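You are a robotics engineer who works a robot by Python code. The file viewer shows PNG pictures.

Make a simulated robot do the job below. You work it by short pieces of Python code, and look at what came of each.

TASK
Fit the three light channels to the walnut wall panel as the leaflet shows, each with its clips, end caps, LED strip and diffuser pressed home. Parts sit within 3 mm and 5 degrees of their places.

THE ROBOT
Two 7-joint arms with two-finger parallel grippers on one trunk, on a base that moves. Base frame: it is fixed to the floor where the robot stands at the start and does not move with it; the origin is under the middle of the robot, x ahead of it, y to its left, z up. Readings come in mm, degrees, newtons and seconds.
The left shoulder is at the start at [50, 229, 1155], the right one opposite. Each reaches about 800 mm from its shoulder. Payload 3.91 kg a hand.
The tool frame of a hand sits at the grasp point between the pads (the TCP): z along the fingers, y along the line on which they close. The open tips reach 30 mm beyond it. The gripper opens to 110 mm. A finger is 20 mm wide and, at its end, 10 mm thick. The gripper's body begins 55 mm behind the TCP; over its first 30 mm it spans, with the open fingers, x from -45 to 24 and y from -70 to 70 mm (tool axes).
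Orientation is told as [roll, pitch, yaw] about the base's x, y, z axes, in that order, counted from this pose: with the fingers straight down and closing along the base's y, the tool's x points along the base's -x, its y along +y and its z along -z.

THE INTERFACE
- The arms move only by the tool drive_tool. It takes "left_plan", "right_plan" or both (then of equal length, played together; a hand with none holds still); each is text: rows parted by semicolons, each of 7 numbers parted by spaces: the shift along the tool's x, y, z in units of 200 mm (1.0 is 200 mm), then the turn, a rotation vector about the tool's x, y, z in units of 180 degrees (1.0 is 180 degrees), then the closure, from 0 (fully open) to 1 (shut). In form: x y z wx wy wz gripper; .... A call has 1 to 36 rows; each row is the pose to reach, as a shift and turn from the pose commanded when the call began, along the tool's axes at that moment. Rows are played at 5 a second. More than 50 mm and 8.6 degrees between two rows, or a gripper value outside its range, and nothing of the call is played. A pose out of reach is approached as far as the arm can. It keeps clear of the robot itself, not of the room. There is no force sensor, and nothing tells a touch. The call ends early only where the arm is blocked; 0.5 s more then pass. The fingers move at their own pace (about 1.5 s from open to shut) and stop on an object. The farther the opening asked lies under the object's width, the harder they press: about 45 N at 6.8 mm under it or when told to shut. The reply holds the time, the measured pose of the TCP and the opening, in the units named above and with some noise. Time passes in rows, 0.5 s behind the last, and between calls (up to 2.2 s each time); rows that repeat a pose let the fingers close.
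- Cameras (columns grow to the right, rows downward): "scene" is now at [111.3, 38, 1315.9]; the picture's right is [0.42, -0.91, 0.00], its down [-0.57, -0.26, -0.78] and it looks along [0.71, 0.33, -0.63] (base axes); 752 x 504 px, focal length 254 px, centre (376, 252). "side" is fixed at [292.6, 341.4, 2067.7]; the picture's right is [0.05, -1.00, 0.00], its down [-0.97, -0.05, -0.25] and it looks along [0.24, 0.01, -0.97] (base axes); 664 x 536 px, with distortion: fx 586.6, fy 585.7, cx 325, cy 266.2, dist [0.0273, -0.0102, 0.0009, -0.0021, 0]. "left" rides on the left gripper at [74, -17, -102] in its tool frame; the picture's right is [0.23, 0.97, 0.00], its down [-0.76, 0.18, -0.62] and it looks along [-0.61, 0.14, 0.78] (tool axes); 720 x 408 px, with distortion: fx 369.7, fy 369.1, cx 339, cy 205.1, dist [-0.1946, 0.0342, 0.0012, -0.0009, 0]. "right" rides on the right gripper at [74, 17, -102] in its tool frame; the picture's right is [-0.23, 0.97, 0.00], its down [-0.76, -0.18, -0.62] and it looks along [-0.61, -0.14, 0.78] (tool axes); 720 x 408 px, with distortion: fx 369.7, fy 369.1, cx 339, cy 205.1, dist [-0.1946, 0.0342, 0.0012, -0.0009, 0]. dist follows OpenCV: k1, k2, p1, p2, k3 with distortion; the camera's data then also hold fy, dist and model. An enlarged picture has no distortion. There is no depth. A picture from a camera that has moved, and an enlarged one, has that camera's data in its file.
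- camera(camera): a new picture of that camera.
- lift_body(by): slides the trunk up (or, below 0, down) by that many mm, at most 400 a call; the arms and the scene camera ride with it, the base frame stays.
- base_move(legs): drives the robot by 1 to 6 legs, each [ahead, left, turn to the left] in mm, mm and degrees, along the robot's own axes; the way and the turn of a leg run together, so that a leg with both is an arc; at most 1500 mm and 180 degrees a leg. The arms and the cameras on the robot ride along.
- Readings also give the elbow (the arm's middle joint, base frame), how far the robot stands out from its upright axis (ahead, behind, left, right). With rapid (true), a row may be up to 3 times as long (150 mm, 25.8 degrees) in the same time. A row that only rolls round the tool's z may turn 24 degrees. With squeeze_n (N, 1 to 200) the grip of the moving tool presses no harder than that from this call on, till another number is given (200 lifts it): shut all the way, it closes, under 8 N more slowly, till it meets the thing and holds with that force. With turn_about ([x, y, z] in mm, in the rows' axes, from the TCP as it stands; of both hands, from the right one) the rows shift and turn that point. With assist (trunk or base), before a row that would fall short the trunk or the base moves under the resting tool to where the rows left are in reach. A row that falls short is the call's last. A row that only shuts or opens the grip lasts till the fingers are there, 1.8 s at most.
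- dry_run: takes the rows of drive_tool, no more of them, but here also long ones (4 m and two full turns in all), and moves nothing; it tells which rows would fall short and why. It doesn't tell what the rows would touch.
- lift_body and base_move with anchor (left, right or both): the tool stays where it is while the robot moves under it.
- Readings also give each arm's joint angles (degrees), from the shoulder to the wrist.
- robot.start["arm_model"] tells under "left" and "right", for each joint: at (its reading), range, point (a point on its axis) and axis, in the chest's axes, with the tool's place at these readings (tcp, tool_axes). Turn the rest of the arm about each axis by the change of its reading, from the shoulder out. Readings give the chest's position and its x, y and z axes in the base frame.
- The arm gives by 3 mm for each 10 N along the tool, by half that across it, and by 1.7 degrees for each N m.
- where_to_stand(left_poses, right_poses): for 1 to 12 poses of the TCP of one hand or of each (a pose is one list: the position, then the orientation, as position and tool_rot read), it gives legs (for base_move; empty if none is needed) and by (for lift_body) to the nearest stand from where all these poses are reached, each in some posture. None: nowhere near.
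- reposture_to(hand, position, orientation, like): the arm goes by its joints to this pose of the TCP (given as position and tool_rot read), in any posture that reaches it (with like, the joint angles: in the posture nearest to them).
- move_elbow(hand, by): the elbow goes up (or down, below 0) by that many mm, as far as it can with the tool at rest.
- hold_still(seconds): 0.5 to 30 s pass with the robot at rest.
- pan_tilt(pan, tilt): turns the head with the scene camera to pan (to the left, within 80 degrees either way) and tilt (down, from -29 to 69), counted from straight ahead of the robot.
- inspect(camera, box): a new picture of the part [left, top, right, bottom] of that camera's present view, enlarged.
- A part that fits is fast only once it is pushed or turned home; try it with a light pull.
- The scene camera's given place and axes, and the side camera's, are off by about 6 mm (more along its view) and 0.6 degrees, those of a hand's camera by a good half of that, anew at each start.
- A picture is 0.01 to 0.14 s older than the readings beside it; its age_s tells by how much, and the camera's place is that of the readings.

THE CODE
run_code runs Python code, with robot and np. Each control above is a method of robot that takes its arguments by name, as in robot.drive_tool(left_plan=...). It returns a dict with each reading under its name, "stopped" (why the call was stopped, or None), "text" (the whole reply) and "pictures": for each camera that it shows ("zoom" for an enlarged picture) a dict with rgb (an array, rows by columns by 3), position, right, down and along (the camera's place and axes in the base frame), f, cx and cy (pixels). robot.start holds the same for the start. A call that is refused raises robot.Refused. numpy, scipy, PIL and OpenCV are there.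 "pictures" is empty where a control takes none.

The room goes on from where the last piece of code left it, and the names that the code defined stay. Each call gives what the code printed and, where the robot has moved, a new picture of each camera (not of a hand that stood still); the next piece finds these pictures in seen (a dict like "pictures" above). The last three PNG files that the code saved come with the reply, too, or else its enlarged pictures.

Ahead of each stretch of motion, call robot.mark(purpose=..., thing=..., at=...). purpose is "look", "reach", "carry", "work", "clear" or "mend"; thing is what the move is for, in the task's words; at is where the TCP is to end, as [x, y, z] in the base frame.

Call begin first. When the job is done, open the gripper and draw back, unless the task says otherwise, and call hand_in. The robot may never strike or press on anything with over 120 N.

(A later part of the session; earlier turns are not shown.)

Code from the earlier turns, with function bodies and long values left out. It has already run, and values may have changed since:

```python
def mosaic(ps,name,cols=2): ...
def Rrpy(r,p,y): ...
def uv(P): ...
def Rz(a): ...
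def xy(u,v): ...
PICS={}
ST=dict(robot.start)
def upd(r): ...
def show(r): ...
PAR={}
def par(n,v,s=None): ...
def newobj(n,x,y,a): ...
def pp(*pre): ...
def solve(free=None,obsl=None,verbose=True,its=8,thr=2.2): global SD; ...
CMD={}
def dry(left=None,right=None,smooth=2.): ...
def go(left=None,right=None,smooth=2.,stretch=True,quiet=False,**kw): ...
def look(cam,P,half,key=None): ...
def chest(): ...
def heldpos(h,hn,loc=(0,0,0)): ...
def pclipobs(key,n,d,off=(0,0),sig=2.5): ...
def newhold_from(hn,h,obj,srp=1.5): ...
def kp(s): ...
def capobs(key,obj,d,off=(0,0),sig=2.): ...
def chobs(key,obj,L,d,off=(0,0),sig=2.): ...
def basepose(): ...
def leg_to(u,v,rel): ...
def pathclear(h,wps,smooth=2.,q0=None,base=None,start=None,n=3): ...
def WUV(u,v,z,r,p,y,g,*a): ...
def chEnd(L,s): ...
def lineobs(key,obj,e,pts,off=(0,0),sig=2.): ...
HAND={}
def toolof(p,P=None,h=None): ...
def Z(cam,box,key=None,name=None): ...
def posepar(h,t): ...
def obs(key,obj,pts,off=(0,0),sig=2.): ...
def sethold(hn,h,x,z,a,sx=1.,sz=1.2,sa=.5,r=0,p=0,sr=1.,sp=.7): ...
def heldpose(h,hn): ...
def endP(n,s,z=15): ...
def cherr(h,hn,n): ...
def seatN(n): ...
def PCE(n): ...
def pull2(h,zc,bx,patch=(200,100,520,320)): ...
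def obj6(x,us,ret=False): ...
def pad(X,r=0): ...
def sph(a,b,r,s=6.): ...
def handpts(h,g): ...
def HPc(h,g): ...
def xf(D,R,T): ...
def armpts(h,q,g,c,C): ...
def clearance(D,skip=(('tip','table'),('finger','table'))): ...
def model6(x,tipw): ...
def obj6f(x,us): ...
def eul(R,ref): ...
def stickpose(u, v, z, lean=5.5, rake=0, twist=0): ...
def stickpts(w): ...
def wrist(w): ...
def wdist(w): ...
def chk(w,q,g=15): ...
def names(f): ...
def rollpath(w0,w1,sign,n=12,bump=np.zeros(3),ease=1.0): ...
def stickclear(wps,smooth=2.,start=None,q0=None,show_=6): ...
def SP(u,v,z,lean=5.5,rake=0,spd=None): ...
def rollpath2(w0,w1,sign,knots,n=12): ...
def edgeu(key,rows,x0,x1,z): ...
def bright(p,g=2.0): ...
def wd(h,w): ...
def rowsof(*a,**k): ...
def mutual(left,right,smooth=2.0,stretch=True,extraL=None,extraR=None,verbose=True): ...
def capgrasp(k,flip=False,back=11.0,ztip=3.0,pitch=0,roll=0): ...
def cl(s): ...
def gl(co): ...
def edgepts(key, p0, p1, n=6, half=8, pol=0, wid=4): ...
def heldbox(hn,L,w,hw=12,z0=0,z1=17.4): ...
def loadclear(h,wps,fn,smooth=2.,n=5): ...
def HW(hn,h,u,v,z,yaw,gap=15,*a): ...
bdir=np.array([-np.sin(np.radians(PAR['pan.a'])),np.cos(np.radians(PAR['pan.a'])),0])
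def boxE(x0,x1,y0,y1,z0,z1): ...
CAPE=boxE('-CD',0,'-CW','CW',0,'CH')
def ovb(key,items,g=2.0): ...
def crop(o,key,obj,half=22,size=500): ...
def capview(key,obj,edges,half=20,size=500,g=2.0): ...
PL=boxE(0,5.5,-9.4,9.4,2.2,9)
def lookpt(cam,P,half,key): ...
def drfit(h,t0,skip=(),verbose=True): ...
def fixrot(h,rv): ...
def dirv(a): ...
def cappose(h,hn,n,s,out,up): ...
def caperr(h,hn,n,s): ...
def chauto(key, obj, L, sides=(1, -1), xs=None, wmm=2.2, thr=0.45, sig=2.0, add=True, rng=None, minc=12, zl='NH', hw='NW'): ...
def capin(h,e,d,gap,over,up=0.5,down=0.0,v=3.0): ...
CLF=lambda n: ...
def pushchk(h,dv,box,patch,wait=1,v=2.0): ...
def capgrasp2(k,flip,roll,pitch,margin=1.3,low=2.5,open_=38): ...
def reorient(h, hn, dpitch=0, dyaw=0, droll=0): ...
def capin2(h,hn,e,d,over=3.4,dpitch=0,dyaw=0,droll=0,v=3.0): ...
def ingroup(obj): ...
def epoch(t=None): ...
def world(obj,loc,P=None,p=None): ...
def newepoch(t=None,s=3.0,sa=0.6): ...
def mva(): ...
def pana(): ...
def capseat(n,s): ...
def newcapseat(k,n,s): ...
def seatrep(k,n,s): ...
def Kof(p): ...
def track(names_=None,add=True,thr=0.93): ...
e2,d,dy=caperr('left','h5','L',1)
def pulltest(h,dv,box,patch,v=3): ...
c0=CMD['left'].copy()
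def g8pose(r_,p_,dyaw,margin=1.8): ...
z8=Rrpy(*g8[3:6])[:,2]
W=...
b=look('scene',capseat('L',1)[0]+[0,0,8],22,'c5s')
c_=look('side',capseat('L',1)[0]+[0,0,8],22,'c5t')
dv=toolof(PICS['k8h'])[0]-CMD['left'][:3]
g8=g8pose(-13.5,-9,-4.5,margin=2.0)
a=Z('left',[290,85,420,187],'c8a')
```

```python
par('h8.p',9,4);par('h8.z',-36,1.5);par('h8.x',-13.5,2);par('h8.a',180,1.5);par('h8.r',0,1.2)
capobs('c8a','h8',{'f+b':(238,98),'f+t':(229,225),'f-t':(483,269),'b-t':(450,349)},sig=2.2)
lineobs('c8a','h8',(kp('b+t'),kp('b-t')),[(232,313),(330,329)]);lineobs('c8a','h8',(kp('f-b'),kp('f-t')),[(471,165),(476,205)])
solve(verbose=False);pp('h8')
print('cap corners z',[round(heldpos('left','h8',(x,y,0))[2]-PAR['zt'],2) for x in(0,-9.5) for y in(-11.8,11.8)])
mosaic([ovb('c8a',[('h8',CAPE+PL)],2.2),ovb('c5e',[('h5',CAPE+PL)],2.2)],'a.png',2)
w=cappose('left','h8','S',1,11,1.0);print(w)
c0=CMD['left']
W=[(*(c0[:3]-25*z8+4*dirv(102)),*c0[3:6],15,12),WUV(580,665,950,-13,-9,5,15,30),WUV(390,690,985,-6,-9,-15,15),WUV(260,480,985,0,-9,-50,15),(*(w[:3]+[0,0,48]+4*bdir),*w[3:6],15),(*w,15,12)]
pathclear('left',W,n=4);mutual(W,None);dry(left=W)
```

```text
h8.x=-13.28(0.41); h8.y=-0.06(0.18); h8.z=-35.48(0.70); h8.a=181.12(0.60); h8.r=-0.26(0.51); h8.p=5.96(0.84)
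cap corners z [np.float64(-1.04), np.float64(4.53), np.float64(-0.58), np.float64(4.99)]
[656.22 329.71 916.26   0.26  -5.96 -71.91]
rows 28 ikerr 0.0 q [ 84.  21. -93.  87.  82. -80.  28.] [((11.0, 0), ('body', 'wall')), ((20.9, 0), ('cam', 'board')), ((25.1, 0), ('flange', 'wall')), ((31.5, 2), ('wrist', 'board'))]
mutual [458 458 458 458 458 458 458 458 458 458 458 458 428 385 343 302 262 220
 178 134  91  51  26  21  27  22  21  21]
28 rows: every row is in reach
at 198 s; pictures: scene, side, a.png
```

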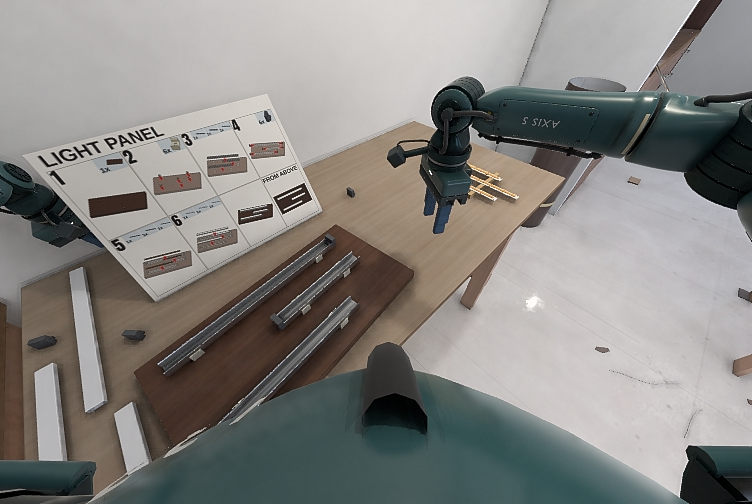

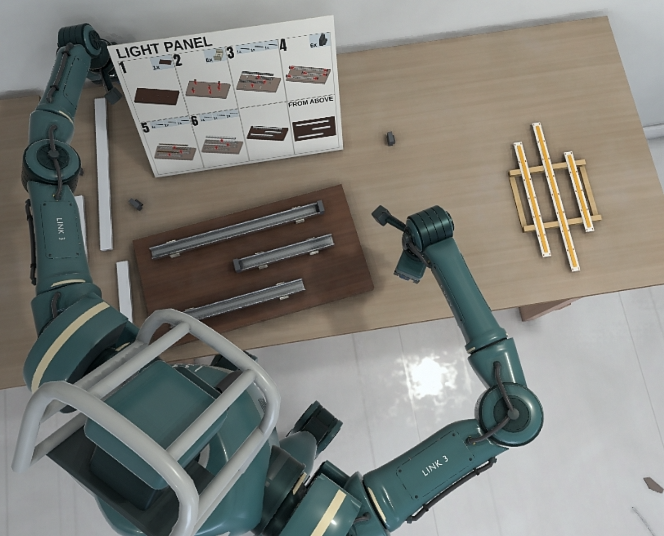

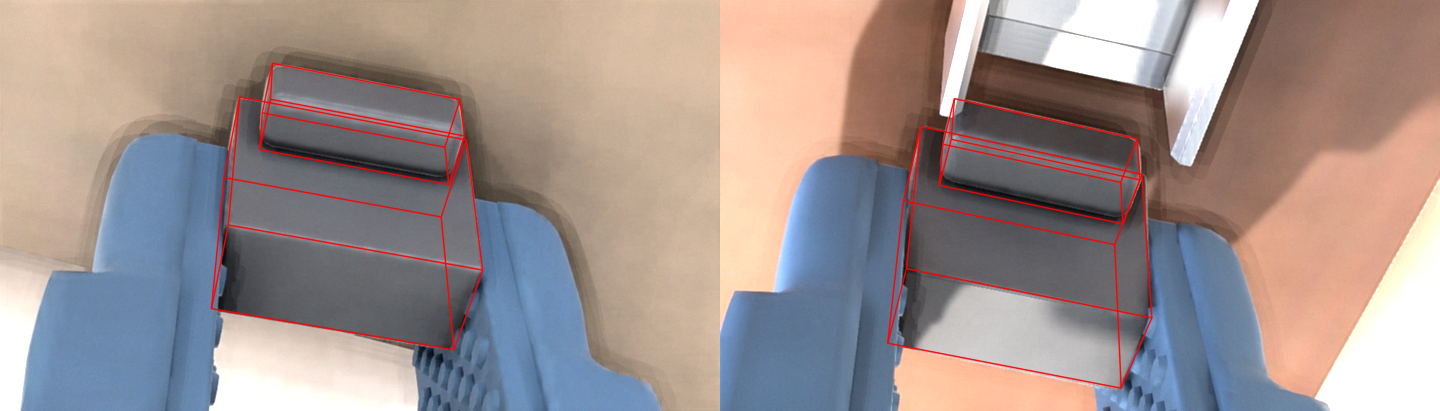

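```python
par('h8.z',-34.8,0.6);solve(verbose=False);pp('h8')
w=cappose('left','h8','S',1,11,1.0)
W=[(*(c0[:3]-25*z8+4*dirv(102)),*c0[3:6],15,12),WUV(580,665,950,-13,-9,5,15,30),WUV(390,690,985,-6,-9,-15,15),WUV(260,480,985,0,-8,-50,15),(*(w[:3]+[0,0,48]+4*bdir),*w[3:6],15),(*w,15,12)]
WR=[('wait',12),WUV(95,5,990,0,0,-118,40,12)]
mutual(W,WR,stretch=False)
robot.mark(purpose='carry',thing='end cap 3',at=[float(x) for x in w[:3]])
r=go(left=W,right=WR,stretch=False)
a=Z('left',[295,70,425,172],'c8b');Z('left',[240,0,460,200],'c8c');c_=look('scene',heldpos('left','h8',(3,0,10)),18,'c8d');b=Z('left',[480,0,680,114],'c8e')
mosaic([bright(a,2),bright(b,1.5),bright(c_,1.8),ovb('c8d',[('h8',CAPE+PL),('fS',chEnd('LS',''))],1.8)],'a.png',2);caperr('left','h8','S',1)
```

```text
h8.x=-13.48(0.35); h8.y=-0.12(0.17); h8.z=-34.98(0.48); h8.a=181.08(0.60); h8.r=-0.22(0.51); h8.p=5.80(0.82)
mutual [458 458 458 458 458 458 458 458 458 458 458 458 429 392 363 335 307 279
 245 204 159 116  89  85  88  90  89  88]
t204.3 left cmd [656.42 329.41 915.82   0.22  -5.8  -71.87] gap 22.7 | meas-cmd [-0.32 -0.41 -0.22] [-0.02 -0.1  -0.03] cam-cmd [ 1.39  0.57 -2.93] [-0.08  0.03  0.17] q [96, 18, -109, 87, 94, -68, 28]
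t204.3 right cmd [ 592.61  131.15  990.      0.      0.   -118.  ] gap 39.9 | meas-cmd [ 0.69 -0.05 -0.1 ] [0.2 0.1 0. ] cam-cmd [-0.91 -0.21  0.06] [ 0.21  0.22 -0.16] q [97, 30, -98, 77, -83, 86, -48]
gap 11.34 lateral 0.45 up 0.76 yaw -0.04 nose-up -0.10 roll 0.02
at 204 s; pictures: scene, right, left, side, a.png
```

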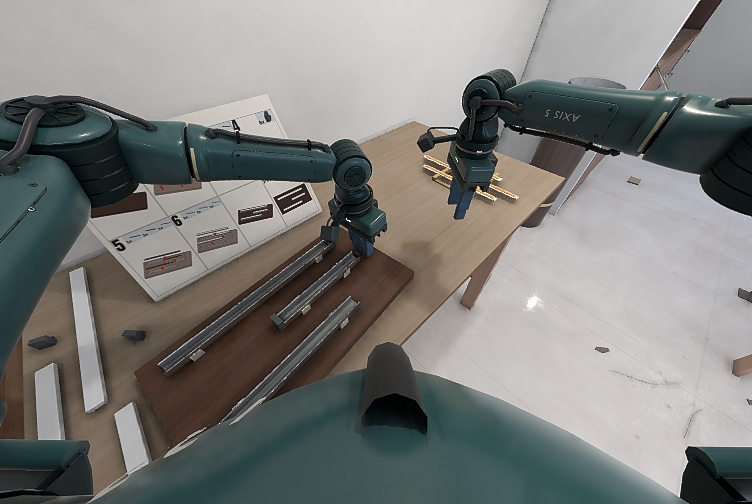

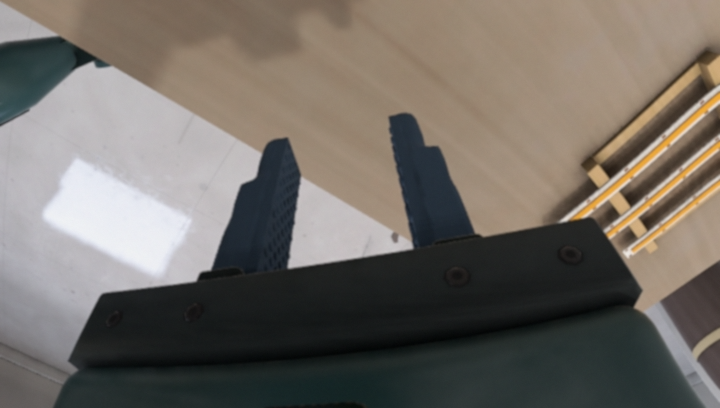

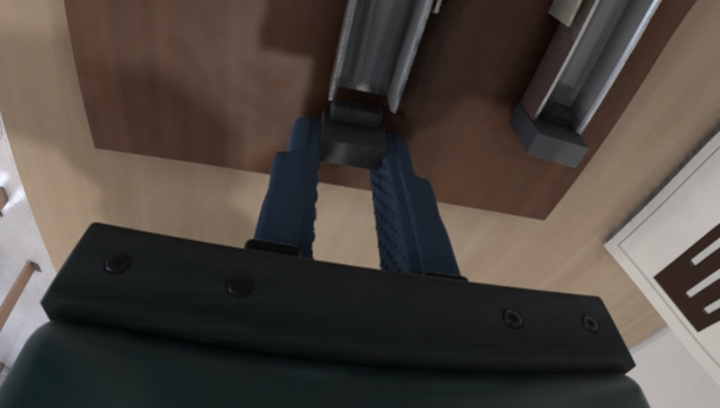

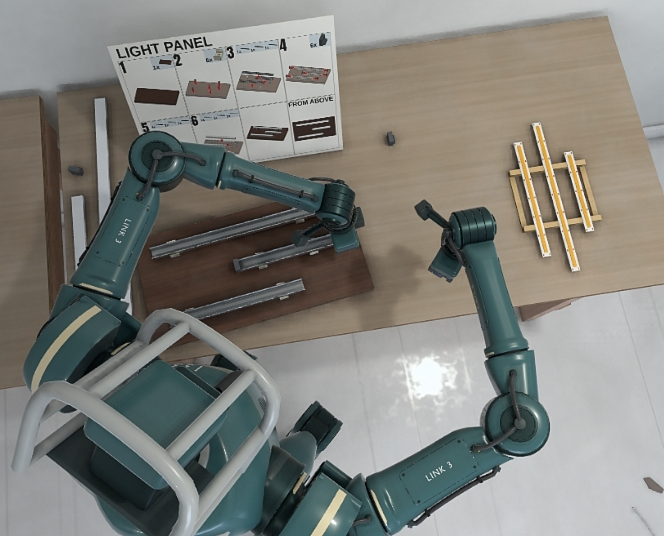

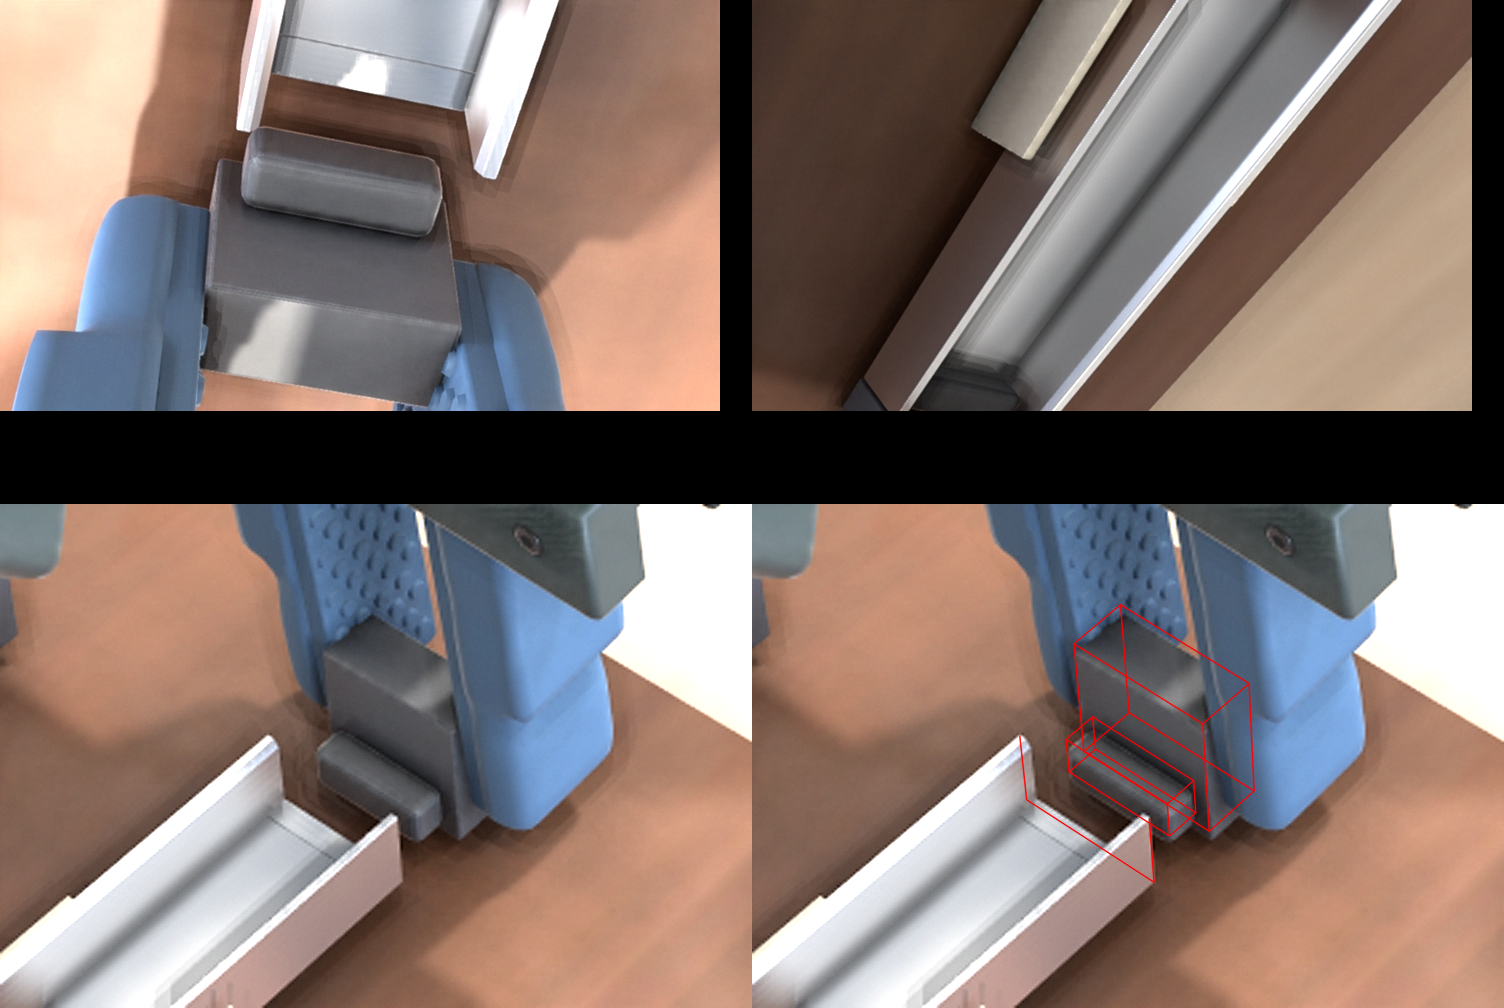

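```python
chobs('c8b','fS','LS',{'+-t':(237,129),'++t':(496,179)});capobs('c8b','h8',{'f+b':(219,158),'f+t':(208,285),'f-t':(461,329),'b-t':(430,408)},sig=2.2)
capobs('c8d','h8',{'f-t':(323,652),'f+b':(460,840),'f+t':(452,729)},(0,504),2.5);chobs('c8d','fS','LS',{'++t':(269,735),'+-t':(398,818),'+-b':(402,880)},(0,504),2.5)
chauto('c8e','fL','LL',wmm=3.5);pclipobs('c8e','L2',{'t--':(1021,160),'b--':(972,129)},(752,0),3)
chauto('c8c','fS','LS',sides=(1,),xs=np.arange(72,98,3.),wmm=2.5)
solve(verbose=False);pp('h8');e,d,dy=caperr('left','h8','S',1)
```

```text
c8e fL 1 n 9 / 9 dev mm [-1.1  -1.26 -1.08 -1.01]
c8e fL -1 n 8 / 8 dev mm [0.64 0.64 0.66 0.69]
c8c fS 1 n 9 / 9 dev mm [-0.35 -0.32 -0.33 -0.31]
h8.x=-13.48(0.30); h8.y=-0.18(0.15); h8.z=-35.13(0.41); h8.a=181.13(0.45); h8.r=-0.36(0.40); h8.p=6.05(0.56)
gap 11.09 lateral 0.56 up -0.52 yaw 0.03 nose-up 0.15 roll 0.20
at 204 s; pictures: none, as the robot has not moved
```

```python
seat,W=capin2('left','h8',e,d,over=3.2)
pl=seat.copy();pl[:3]-=1.1*d
W=W+[(*pl,3),('wait',1)]
robot.mark(purpose='work',thing='end cap 3 (push into the short channel, light pull)',at=[float(x) for x in seat[:3]])
r=go(left=W,smooth=0.5)
newepoch();a=Z('left',[295,70,425,172],'c8f');c_=look('scene',capseat('S',1)[0]+[0,0,10],18,'c8g');Z('left',[480,0,680,114],'c8h');track(['S1','M2','L1'])
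mosaic([bright(a,2),bright(c_,1.8)],'a.png',2)
```

```text
t206.6 left cmd [653.78 338.67 916.64   0.22  -5.8  -71.87] gap 22.7 | meas-cmd [-0.28  0.13 -1.24] [-0.32 -0.1  -0.03] cam-cmd [ 0.27  1.21 -2.71] [-0.26 -0.03  0.18] q [97, 20, -110, 90, 94, -67, 29]
{'S1': [-5.09, 0.9, 1.0], 'M2': [-4.12, -0.21, 1.0], 'L1': [-5.59, 2.1, 1.0]}
at 207 s; pictures: scene, left, side, a.png
```

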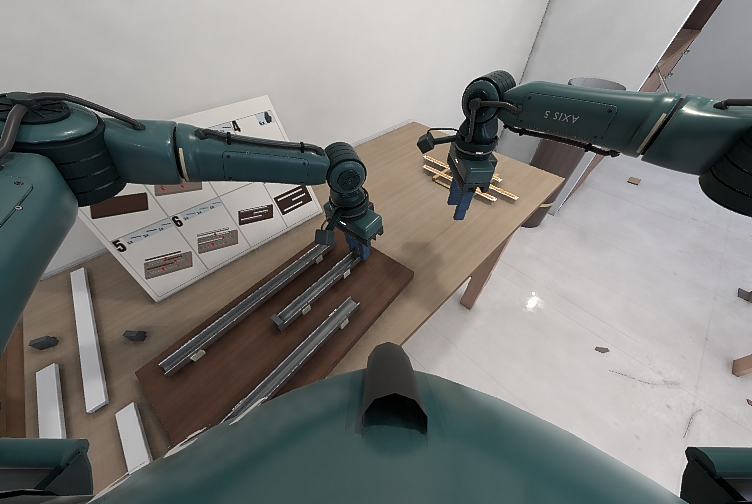

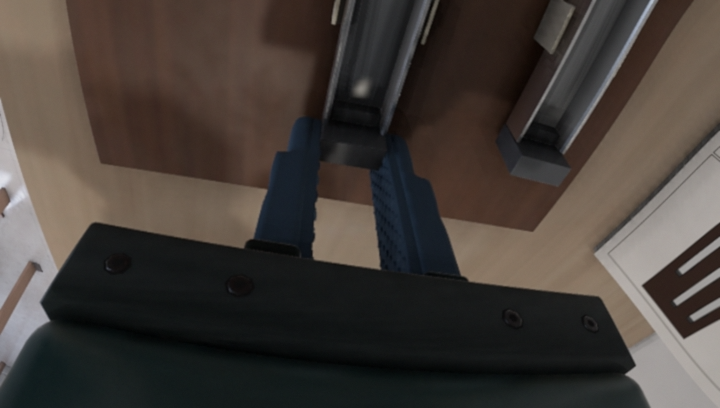

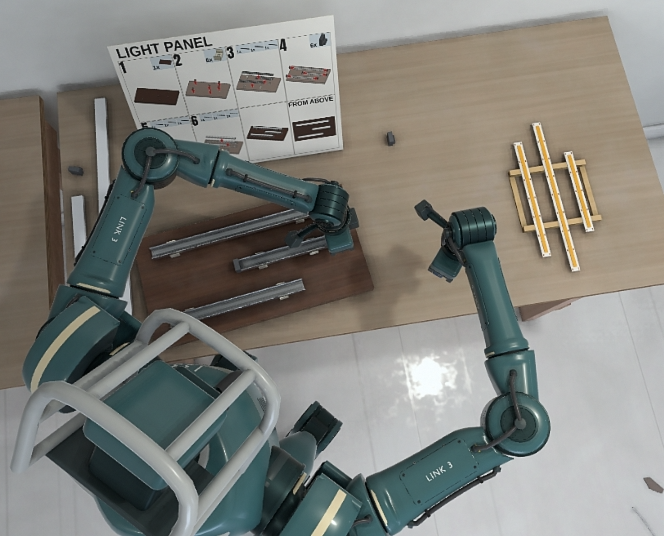

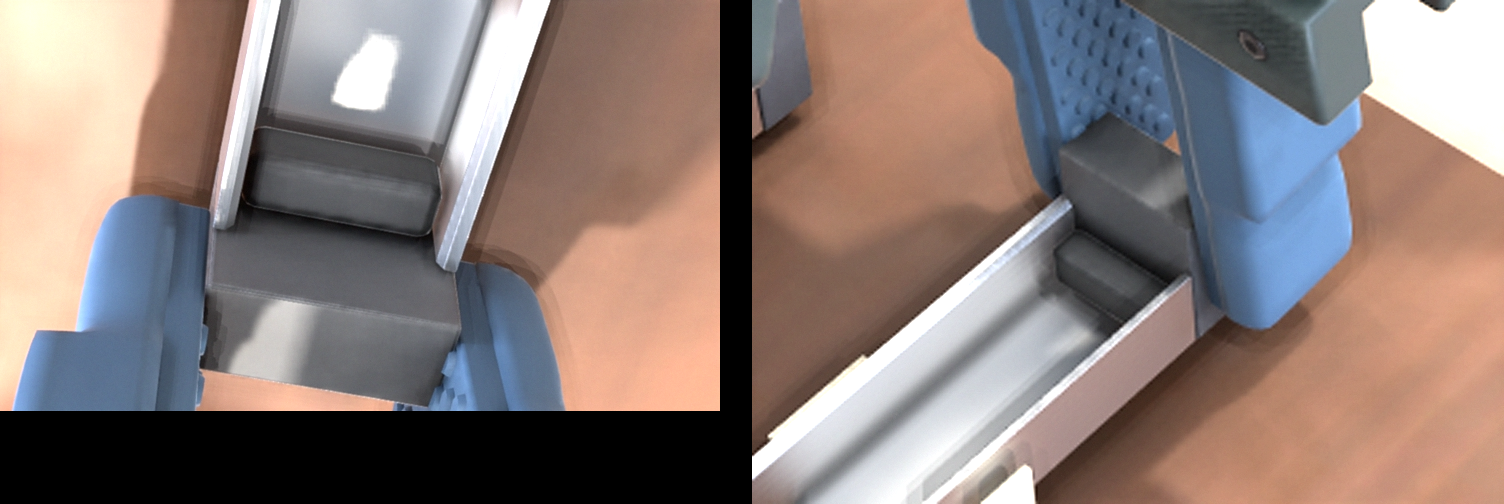

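```python
chobs('c8f','fS','LS',{'+-t':(214,225),'++t':(456,271)});capobs('c8f','h8',{'f+t':(208,285),'f-t':(461,329),'b-t':(430,408)},sig=2.2)
chauto('c8h','fL','LL',wmm=3.5)
capobs('c8g','h8',{'f-t':(1059,148),'f+b':(1199,336),'f+t':(1191,226)},(752,0),2.5);chobs('c8g','fS','LS',{'++t':(1062,197),'+-t':(1191,277),'+-b':(1196,336)},(752,0),2.5)
solve(verbose=False);caperr('left','h8','S',1);print('advance',(toolof(PICS['c8f'])[0]-toolof(PICS['c8b'])[0])@d,'cmd',(CMD['left'][:3]-w[:3])@d);pp('mv')
```

```text
c8h fL 1 n 8 / 8 dev mm [0.24 0.17 0.26 0.34]
c8h fL -1 n 9 / 9 dev mm [-0.17 -0.17 -0.23 -0.22]
gap 0.22 lateral 0.20 up 0.61 yaw 0.04 nose-up 0.21 roll 0.43
advance 10.939320653396983 cmd 9.613527792634235
mv1.x=-0.14(0.07); mv1.y=0.76(0.06); mv1.a=0.10(0.03); mv2.x=-0.15(0.09); mv2.y=0.79(0.09); mv2.a=0.10(0.05)
at 207 s; pictures: none, as the robot has not moved
```

```python
g2=capgrasp('k2',back=11.5,ztip=3.5)
c0=CMD['left'].copy();c0[:3]+=1.2*d
W=[(*c0[:6],40),('wait',2),(*(c0[:3]-5*d+[0,0,50]),*c0[3:6],40,20),WUV(260,480,985,0,-3,-45,42),(*(g2[:3]+[-5,-8,62]),*g2[3:6],42),(*(g2[:3]+[0,0,30]),*g2[3:6],42,20)]
pathclear('left',W,n=4)
robot.mark(purpose='reach',thing='end cap 4',at=[float(x) for x in g2[:3]])
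r=go(left=W)
a=look('left',world('k2',(-4,0,10)),24,'k2i');b=look('scene',capseat('S',1)[0]+[0,0,8],22,'c8s');c_=look('side',capseat('S',1)[0]+[0,0,8],22,'c8t')
mosaic([bright(a,1.6),ovb('k2i',[('k2',CAPE)],1.6),bright(b,1.7),bright(c_,1.7)],'a.png',2)
```

```text
rows 22 ikerr 0.0 q [ 52. 104. -72.  93.  98. -70.  14.] [((86.4, 16), ('tip', 'board')), ((96.4, 16), ('finger', 'board')), ((98.1, 16), ('body', 'board')), ((118.5, 21), ('body', 'table'))]
t211.9 left cmd [777.51 920.36 913.28   0.     0.    -8.01] gap 41.8 | meas-cmd [-0.81  0.44  0.52] [ 0.2  -0.1  -0.39] cam-cmd [ 0.57 -0.21  0.58] [ 0.2   0.08 -0.19] q [112, 105, -116, 94, 84, -85, 14]
at 212 s; pictures: scene, left, side, a.png
```

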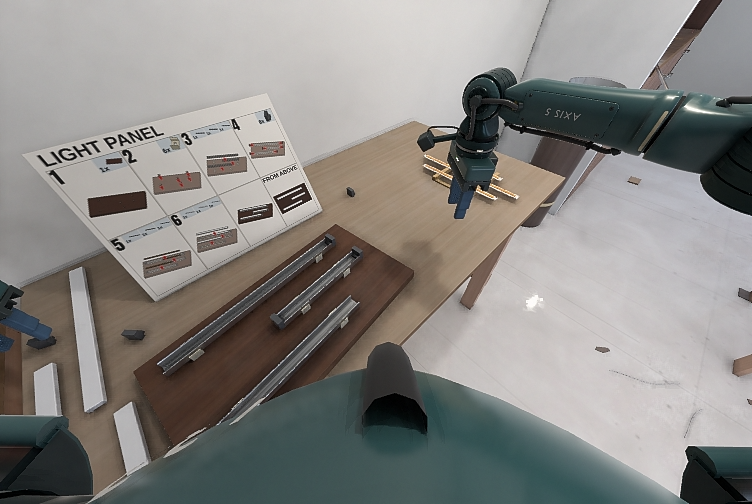

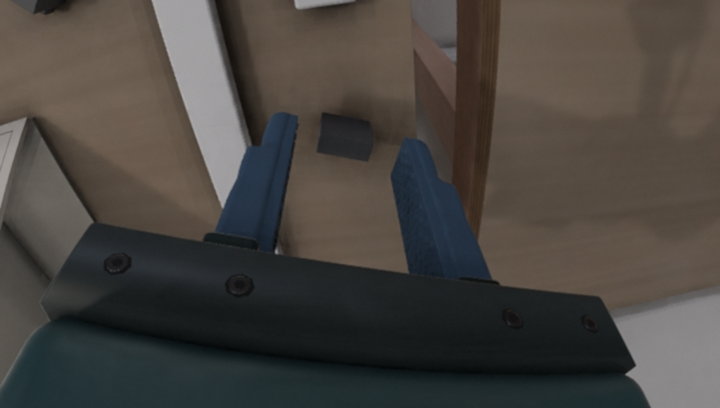

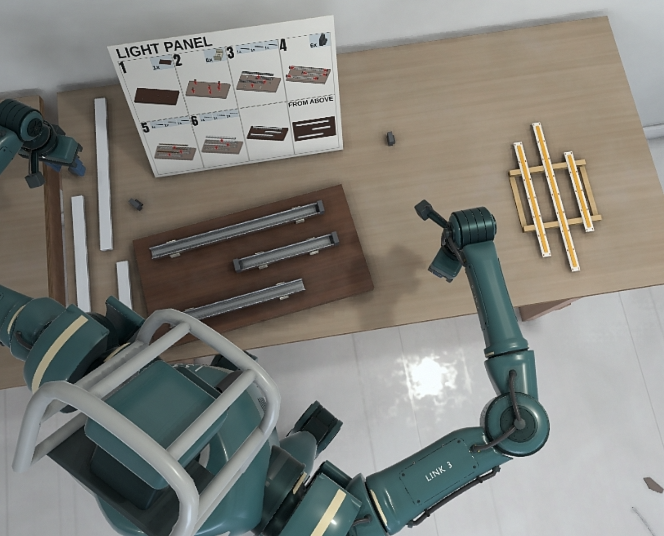

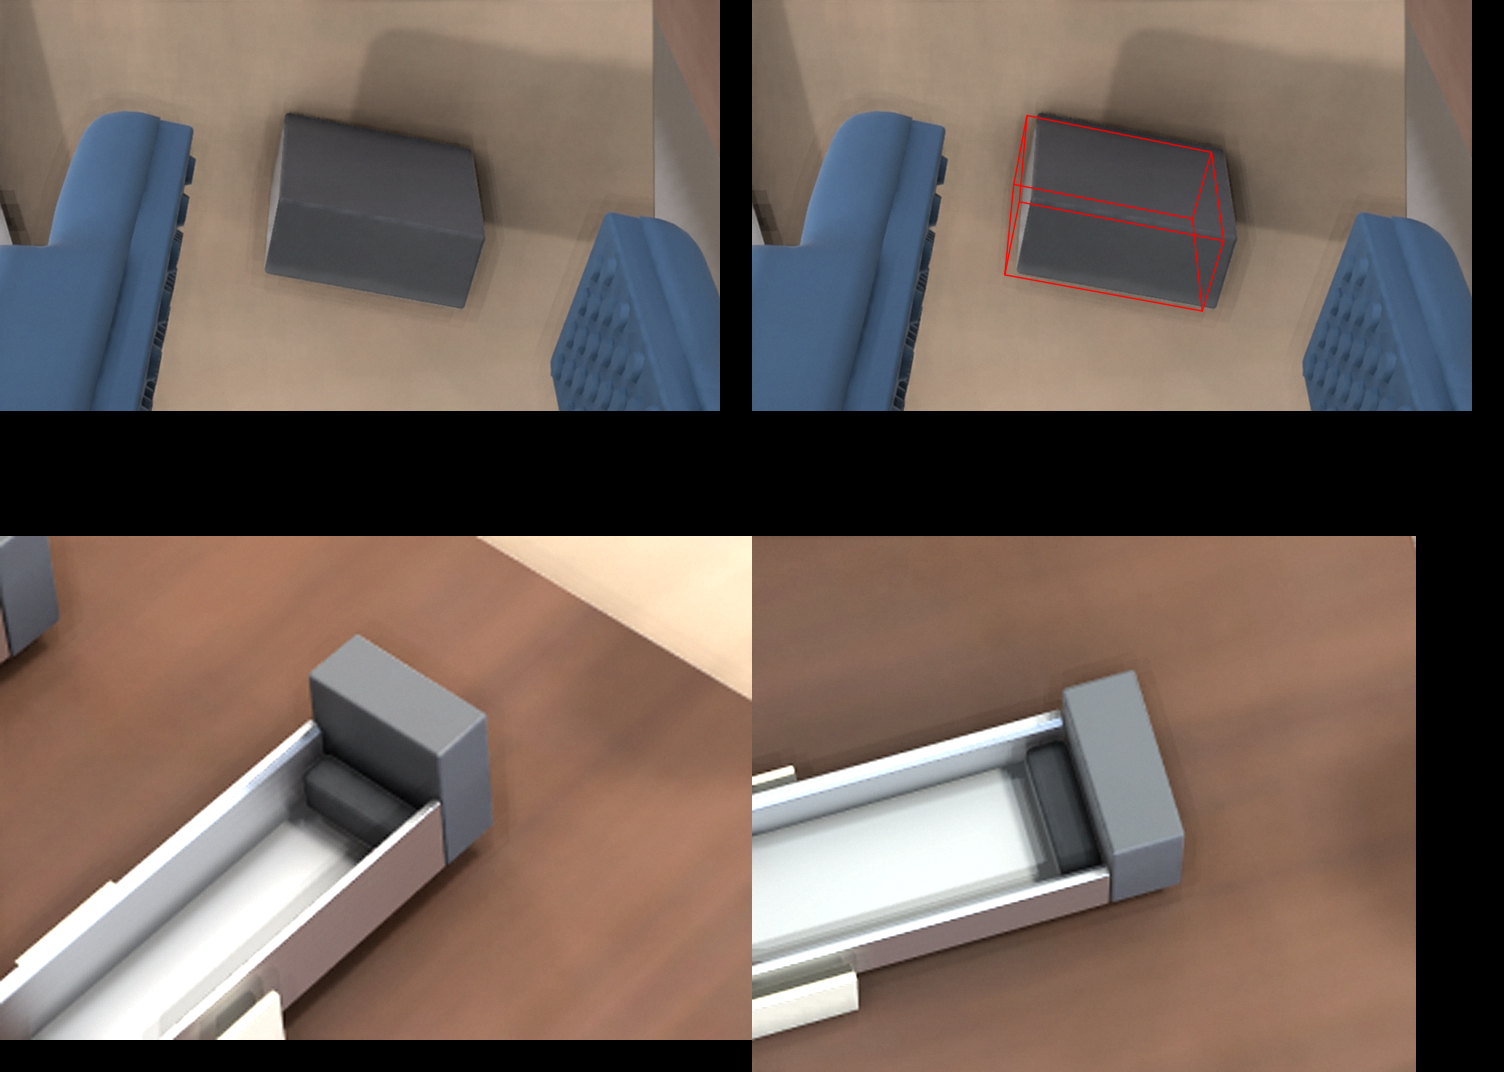

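```python
capobs('k2i','k2',{'b-b':(286,112),'b+b':(473,150),'b+t':(484,238),'f-t':(265,272),'f+t':(463,308)})
Z('left',[280,0,380,57],'dMend');Z('left',[140,0,300,200],'dLside')
solve(verbose=False);dv=toolof(PICS['k2i'])[0]-CMD['left'][:3];print(dv);CMD['left'][:3]+=dv
g=capgrasp('k2',back=11.5,ztip=3.5)
r=go(left=[(*(g[:3]+[0,0,18]),*g[3:6],40,12),(*g,39,10),('wait',1),(*g,15),('wait',1)],smooth=0.7)
HAND['h2']='left';par('h2.x',11.5,0.8);par('h2.y',0,0.3);par('h2.z',-33.6,0.6);par('h2.r',0,0.6);par('h2.p',0,0.6);par('h2.a',0,0.7)
a=Z('left',[285,130,415,210],'c2a');b=Z('left',[290,20,400,82],'dMend2');mosaic([bright(a,2.2),ovb('c2a',[('h2',CAPE)],2.2),PICS['dMend'],b],'a.png',2)
```

```text
[-0.32 -0.82  0.44]
t214.0 left cmd [777.46 920.46 883.3    0.     0.    -8.02] gap 22.7 | meas-cmd [-1.06  2.04 -1.6 ] [0.1  0.1  0.12] cam-cmd [ 2.46  2.44 -2.01] [0.21 0.14 0.29] q [113, 104, -123, 92, 84, -80, 14]
at 214 s; pictures: scene, left, side, a.png
```

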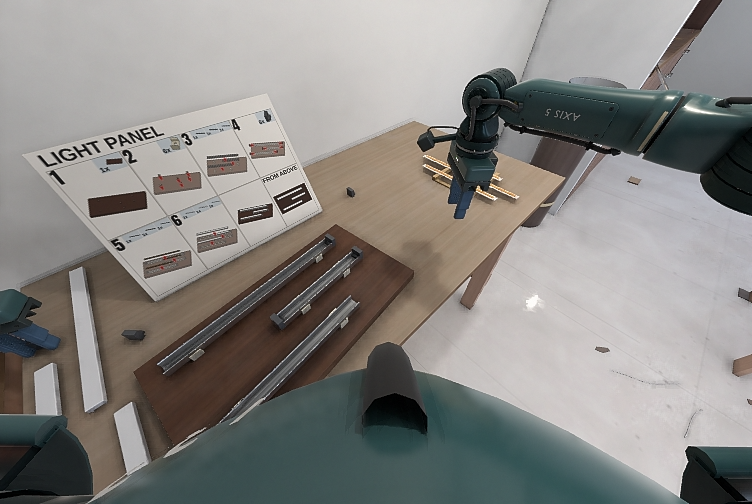

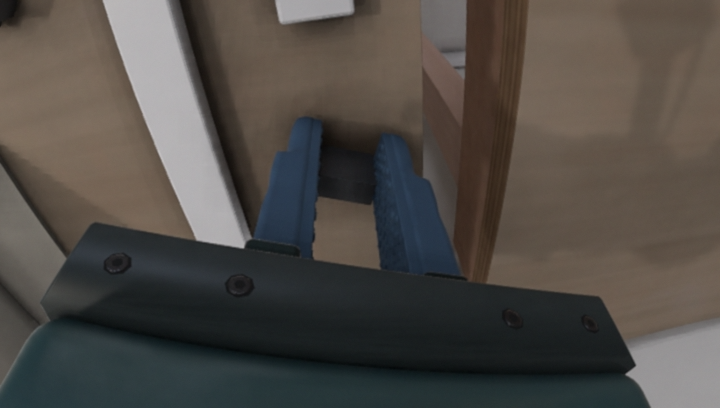

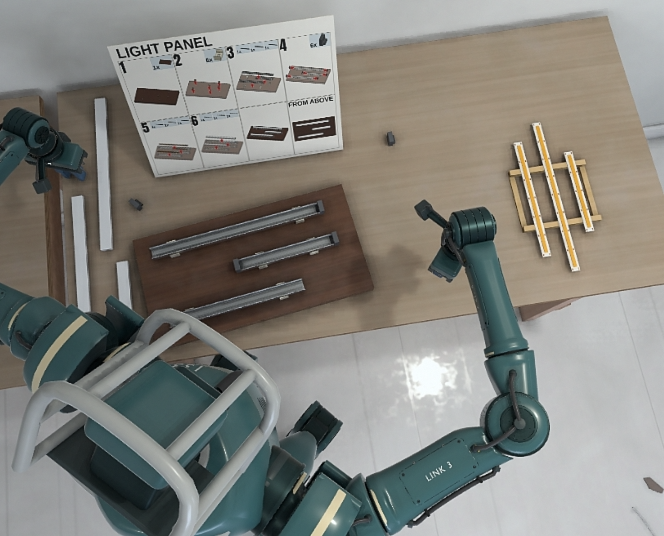

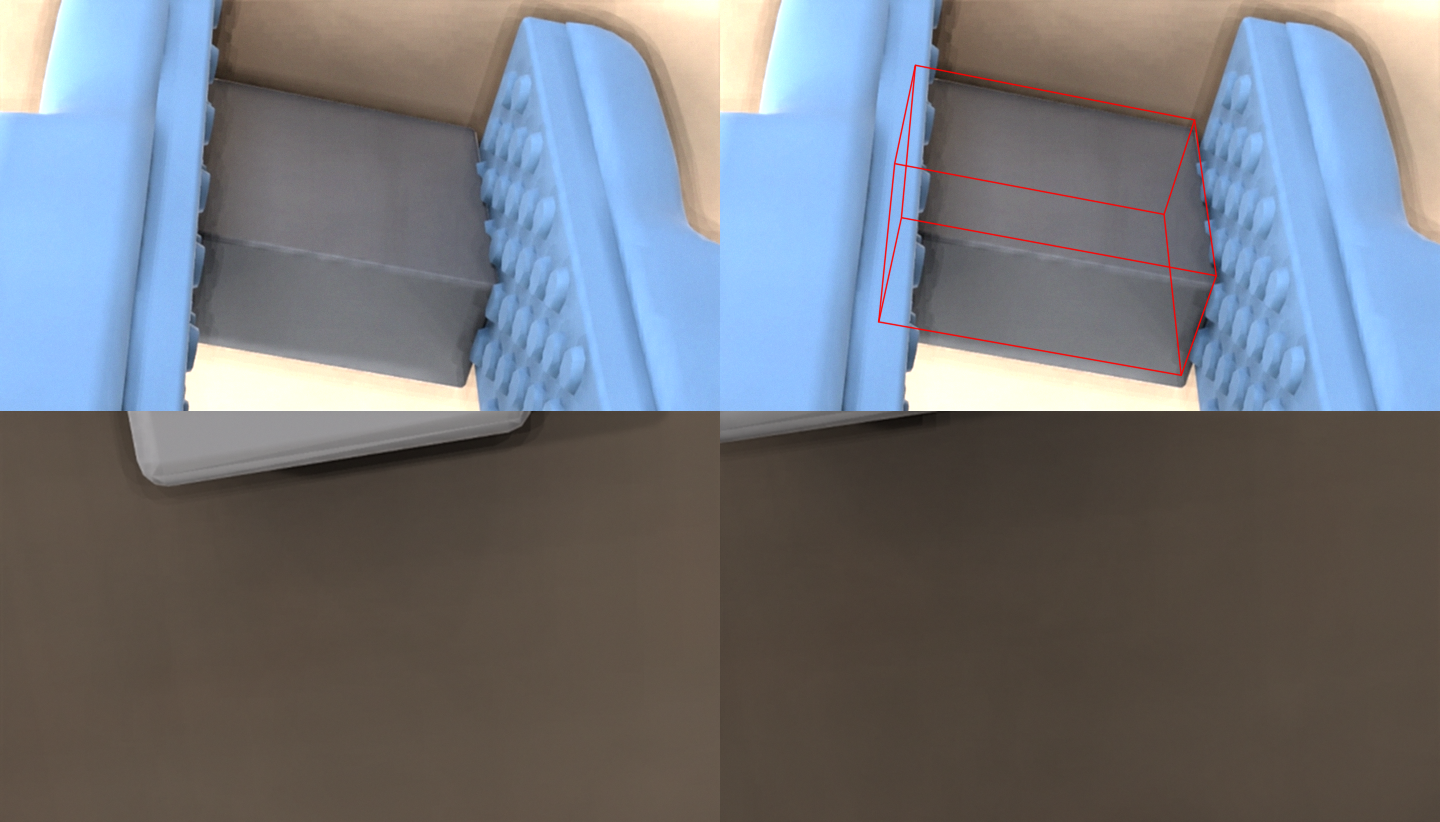

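```python
capobs('c2a','h2',{'b+b':(476,131),'b+t':(497,286),'f+t':(463,387)},sig=2.5)
lineobs('c2a','h2',(kp('b-b'),kp('b+b')),[(230,82),(350,106)]);lineobs('c2a','h2',(kp('f-t'),kp('f+t')),[(215,345),(340,366)])
par('h2.z',-33.0,0.6);solve(verbose=False);pp('h2')
leg=leg_to(-255,275,0);print(leg,ST['stands out'],ST['robot x, y, heading'])
p0,h0=basepose()
def ride(P,s):
    t=np.radians(leg[2]*s);V=np.array([[np.sin(t)/t,-(1-np.cos(t))/t],[(1-np.cos(t))/t,np.sin(t)/t]]) if s>0 else np.eye(2)
    b=np.r_[p0,0]+Rz(h0)@np.r_[V@(np.array(leg[:2])*s),0];return b,b+Rz(leg[2]*s)@(np.array(P)-np.r_[p0,0])
for s in (0,.2,.4,.6,.8,1): print(s,[np.round(uv(x)) for x in (ride([0,0,0],s)[0],ride(np.r_[xy(395,500),1000],s)[1],ride(CMD['right'][:3],s)[1],ride(ST['right_elbow'],s)[1])])
c0=CMD['left']
WL=[(c0[0],c0[1],c0[2]+45,*c0[3:6],15,25),WUV(400,640,985,0,0,-38,15),WUV(385,510,1000,0,0,-75,15)]
WR=[(*CMD['right'][:3],0,0,-190,40)]
pathclear('left',WL);pathclear('right',WR);dry(left=WL,right=WR)
```

```text
h2.x=11.89(0.34); h2.y=0.11(0.19); h2.z=-32.69(0.48); h2.r=-0.03(0.42); h2.p=-0.03(0.43); h2.a=0.12(0.45)
[22.756143187609016, -243.4440237111138, 44.13413891685702] [607.0, 295.0, 668.0, 432.0] [213.2, 559.1, -32.4]
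0 [array([-186.,  503.]), array([395., 500.]), array([95.,  5.]), array([-204.,   14.])]
0.2 [array([-214.,  463.]), array([361., 549.]), array([140.,  14.]), array([-157.,  -24.])]
0.4 [array([-235.,  419.]), array([320., 592.]), array([184.,  29.]), array([-104.,  -53.])]
0.6 [array([-249.,  372.]), array([273., 628.]), array([225.,  52.]), array([-47., -74.])]
0.8 [array([-256.,  324.]), array([220., 657.]), array([262.,  80.]), array([ 13., -86.])]
1 [array([-255.,  275.]), array([164., 677.]), array([294., 113.]), array([ 73., -89.])]
rows 12 ikerr 0.0 q [ 77.  78. -70. 107.  89. -98. -14.] [((52.5, 8), ('tip', 'board')), ((60.1, 8), ('finger', 'board')), ((60.4, 8), ('body', 'board'))]
rows 11 ikerr 0.0 q [  98.   29. -100.   77.  -82.   86.   24.] [((195.2, 0), ('body', 'table')), ((230.7, 0), ('cam', 'table')), ((234.2, 0), ('flange', 'table'))]
12 rows: every row is in reach
at 214 s; pictures: scene, side
```

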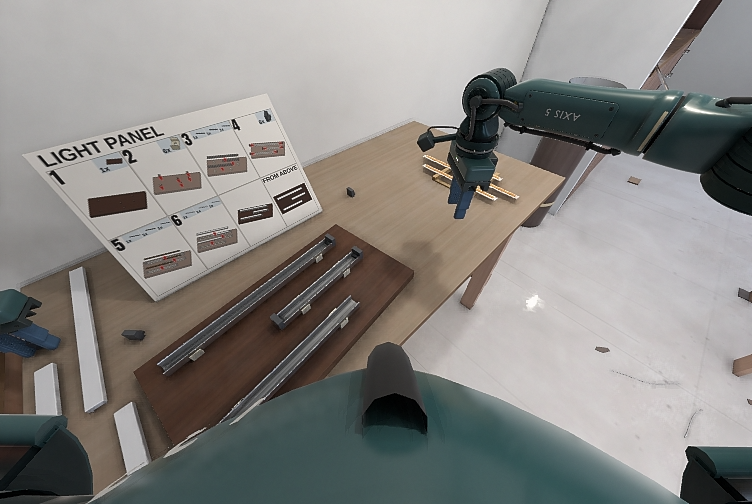

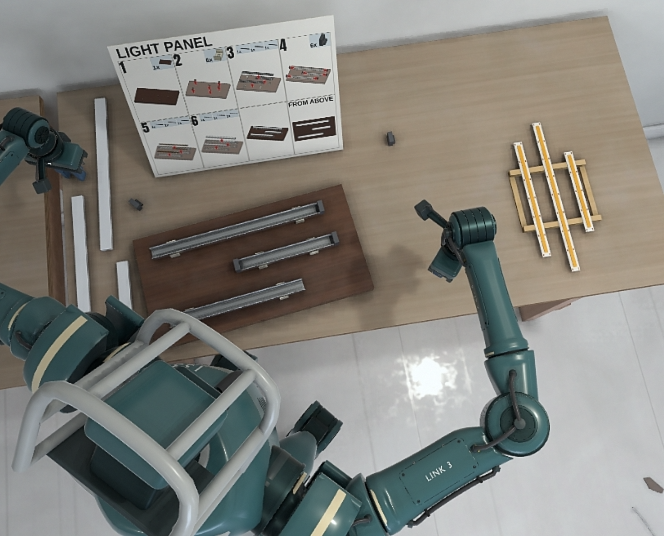

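```python
wtmp=cappose('left','h2','L',-1,11,1.0)
robot.mark(purpose='carry',thing='end cap 4',at=[float(x) for x in wtmp[:3]])
r=go(left=WL,right=WR)
def basego(legs):
    cA,CA=chest();old={h:CMD[h].copy() for h in CMD}
    r=upd(robot.base_move(legs=[[float(x) for x in l] for l in legs]));show(r)
    cB,CB=chest();dh=np.degrees(np.arctan2((CB@CA.T)[1,0],(CB@CA.T)[0,0]))
    for h in CMD:
        CMD[h][:3]=cB+Rz(dh)@(old[h][:3]-cA);CMD[h][5]=old[h][5]+dh
        print(h,'reading - cmd',np.array(ST[h+'_position'])-CMD[h][:3],(np.array(ST[h+'_tool_rot'])-CMD[h][3:6]+180)%360-180)
    print(r['text'][:300] if r.get('stopped') else '',uv(np.r_[basepose()[0],0]),basepose()[1]-12);return r
if not r['stopped']: r=basego([leg_to(-255,275,0)])
```

```text
t216.9 left cmd [ 771.19  685.36 1000.      0.      0.    -75.  ] gap 22.7 | meas-cmd [ 0.01  1.44 -2.5 ] [ 0.2 -0.1  0. ] cam-cmd [ 1.43  1.74 -3.89] [ 0.24 -0.03  0.17] q [113, 78, -112, 107, 94, -89, -14]
t216.9 right cmd [ 592.61  131.15  990.      0.      0.   -190.  ] gap 39.9 | meas-cmd [0.89 0.35 0.7 ] [0.2 0.  0. ] cam-cmd [-1.41  0.94 -0.42] [ 0.02  0.17 -0.24] q [99, 29, -102, 76, -81, 84, 24]
t 219.7 stopped None
left [503.4, 802.2, 998.1] [0.0, 0.2, -30.8] gap 22.7 q [113.0, 77.5, -112.4, 106.8, 94.7, -89.0, -14.5] el [210.7, 870.0, 1191.5]
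right [764.0, 280.8, 989.8] [0.1, 0.2, -145.7] gap 39.9 q [98.9, 29.1, -101.9, 76.6, -80.8, 84.4, 24.0] el [590.6, 35.2, 1206.1]
base [194.2, 317.1, 12.1] chest [193.8, 321.6, 1166.5]
left reading - cmd [-1.97  1.89 -2.5 ] [ 0.    0.2  -0.03]
right reading - cmd [-0.02  2.16 -0.8 ] [0.1  0.2  0.07]
 [-255.57  274.21] 0.0987587378180752
at 220 s; pictures: scene, right, left, side
```

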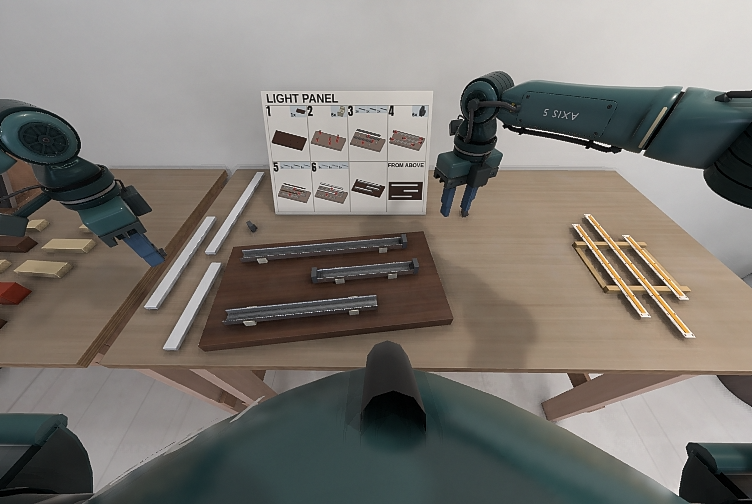

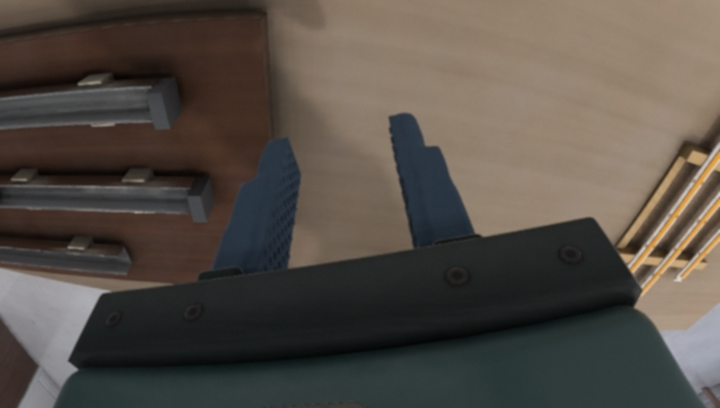

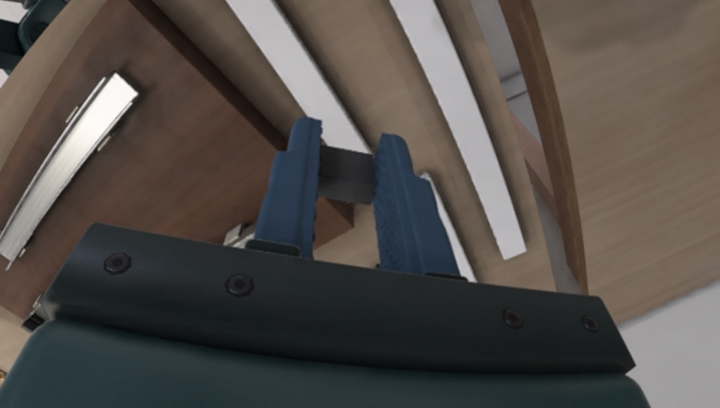

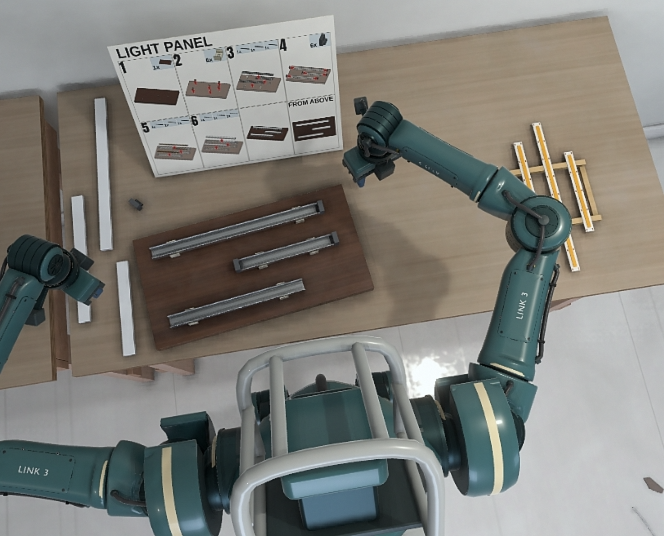

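```python
CMD['left'][:3]+=[-1.2,1.8,-2.2];CMD['right'][:3]+=[0,1.2,-0.4]
Z('left',[470,215,560,275],'dMfar');Z('left',[395,155,465,205],'dLnear');Z('left',[90,55,160,125],'Mleft')
for nm,bx in(('sdS0',[150,325,200,360]),('sdM0',[130,285,180,320]),('sdL0',[190,235,235,265]),('sdS1',[195,250,240,280])): Z('scene',bx,nm)
c,C=chest();shL=c+C@np.array([50,229,0.]);shR=c+C@np.array([50,-229,0.])
for r_ in(-7,-9,-11):
    g4=capgrasp2('k4',True,r_,0,margin=1.8);print(r_,g4,wd('right',g4))
g4=capgrasp2('k4',True,-9,0,margin=1.8);z4=Rrpy(*g4[3:6])[:,2]
w=cappose('left','h2','L',-1,11,1.0);bdir=dirv(pana()+90);adir=dirv(pana())
WL=[(*(w[:3]+[0,0,45]+8*bdir),*w[3:6],15),(*w,15,12)]
WR=[(*(g4[:3]-75*z4),-7,0,-250,40),(*(g4[:3]-28*z4),*g4[3:6],39,20)]
pathclear('left',WL);pathclear('right',WR+[(*g4,38)]);dry(left=WL,right=WR)
mosaic([PICS[k] for k in('dMfar','dLnear','sdS0','sdM0','sdL0','sdS1')],'a.png',2)
```

```text
-7 [ 895.64  239.36  885.32   -7.      0.   -257.51] 603.0087407004014
-9 [ 894.7   239.15  886.11   -9.      0.   -257.51] 595.5892055200355
-11 [ 893.7   238.93  886.86  -11.      0.   -257.51] 588.1936754046553
rows 11 ikerr 0.0 q [ 80.  60. -88.  95.  84. -84. -48.] [((117.9, 10), ('body', 'table')), ((153.4, 10), ('cam', 'table')), ((156.9, 10), ('flange', 'table'))]
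rows 18 ikerr 0.0 q [ 81.  16. -91.  34. -94.  73. 108.] [((69.1, 17), ('body', 'board')), ((78.4, 10), ('tip', 'board')), ((82.0, 17), ('body', 'table'))]
18 rows: every row is in reach
at 220 s; pictures: scene, side, a.png
```

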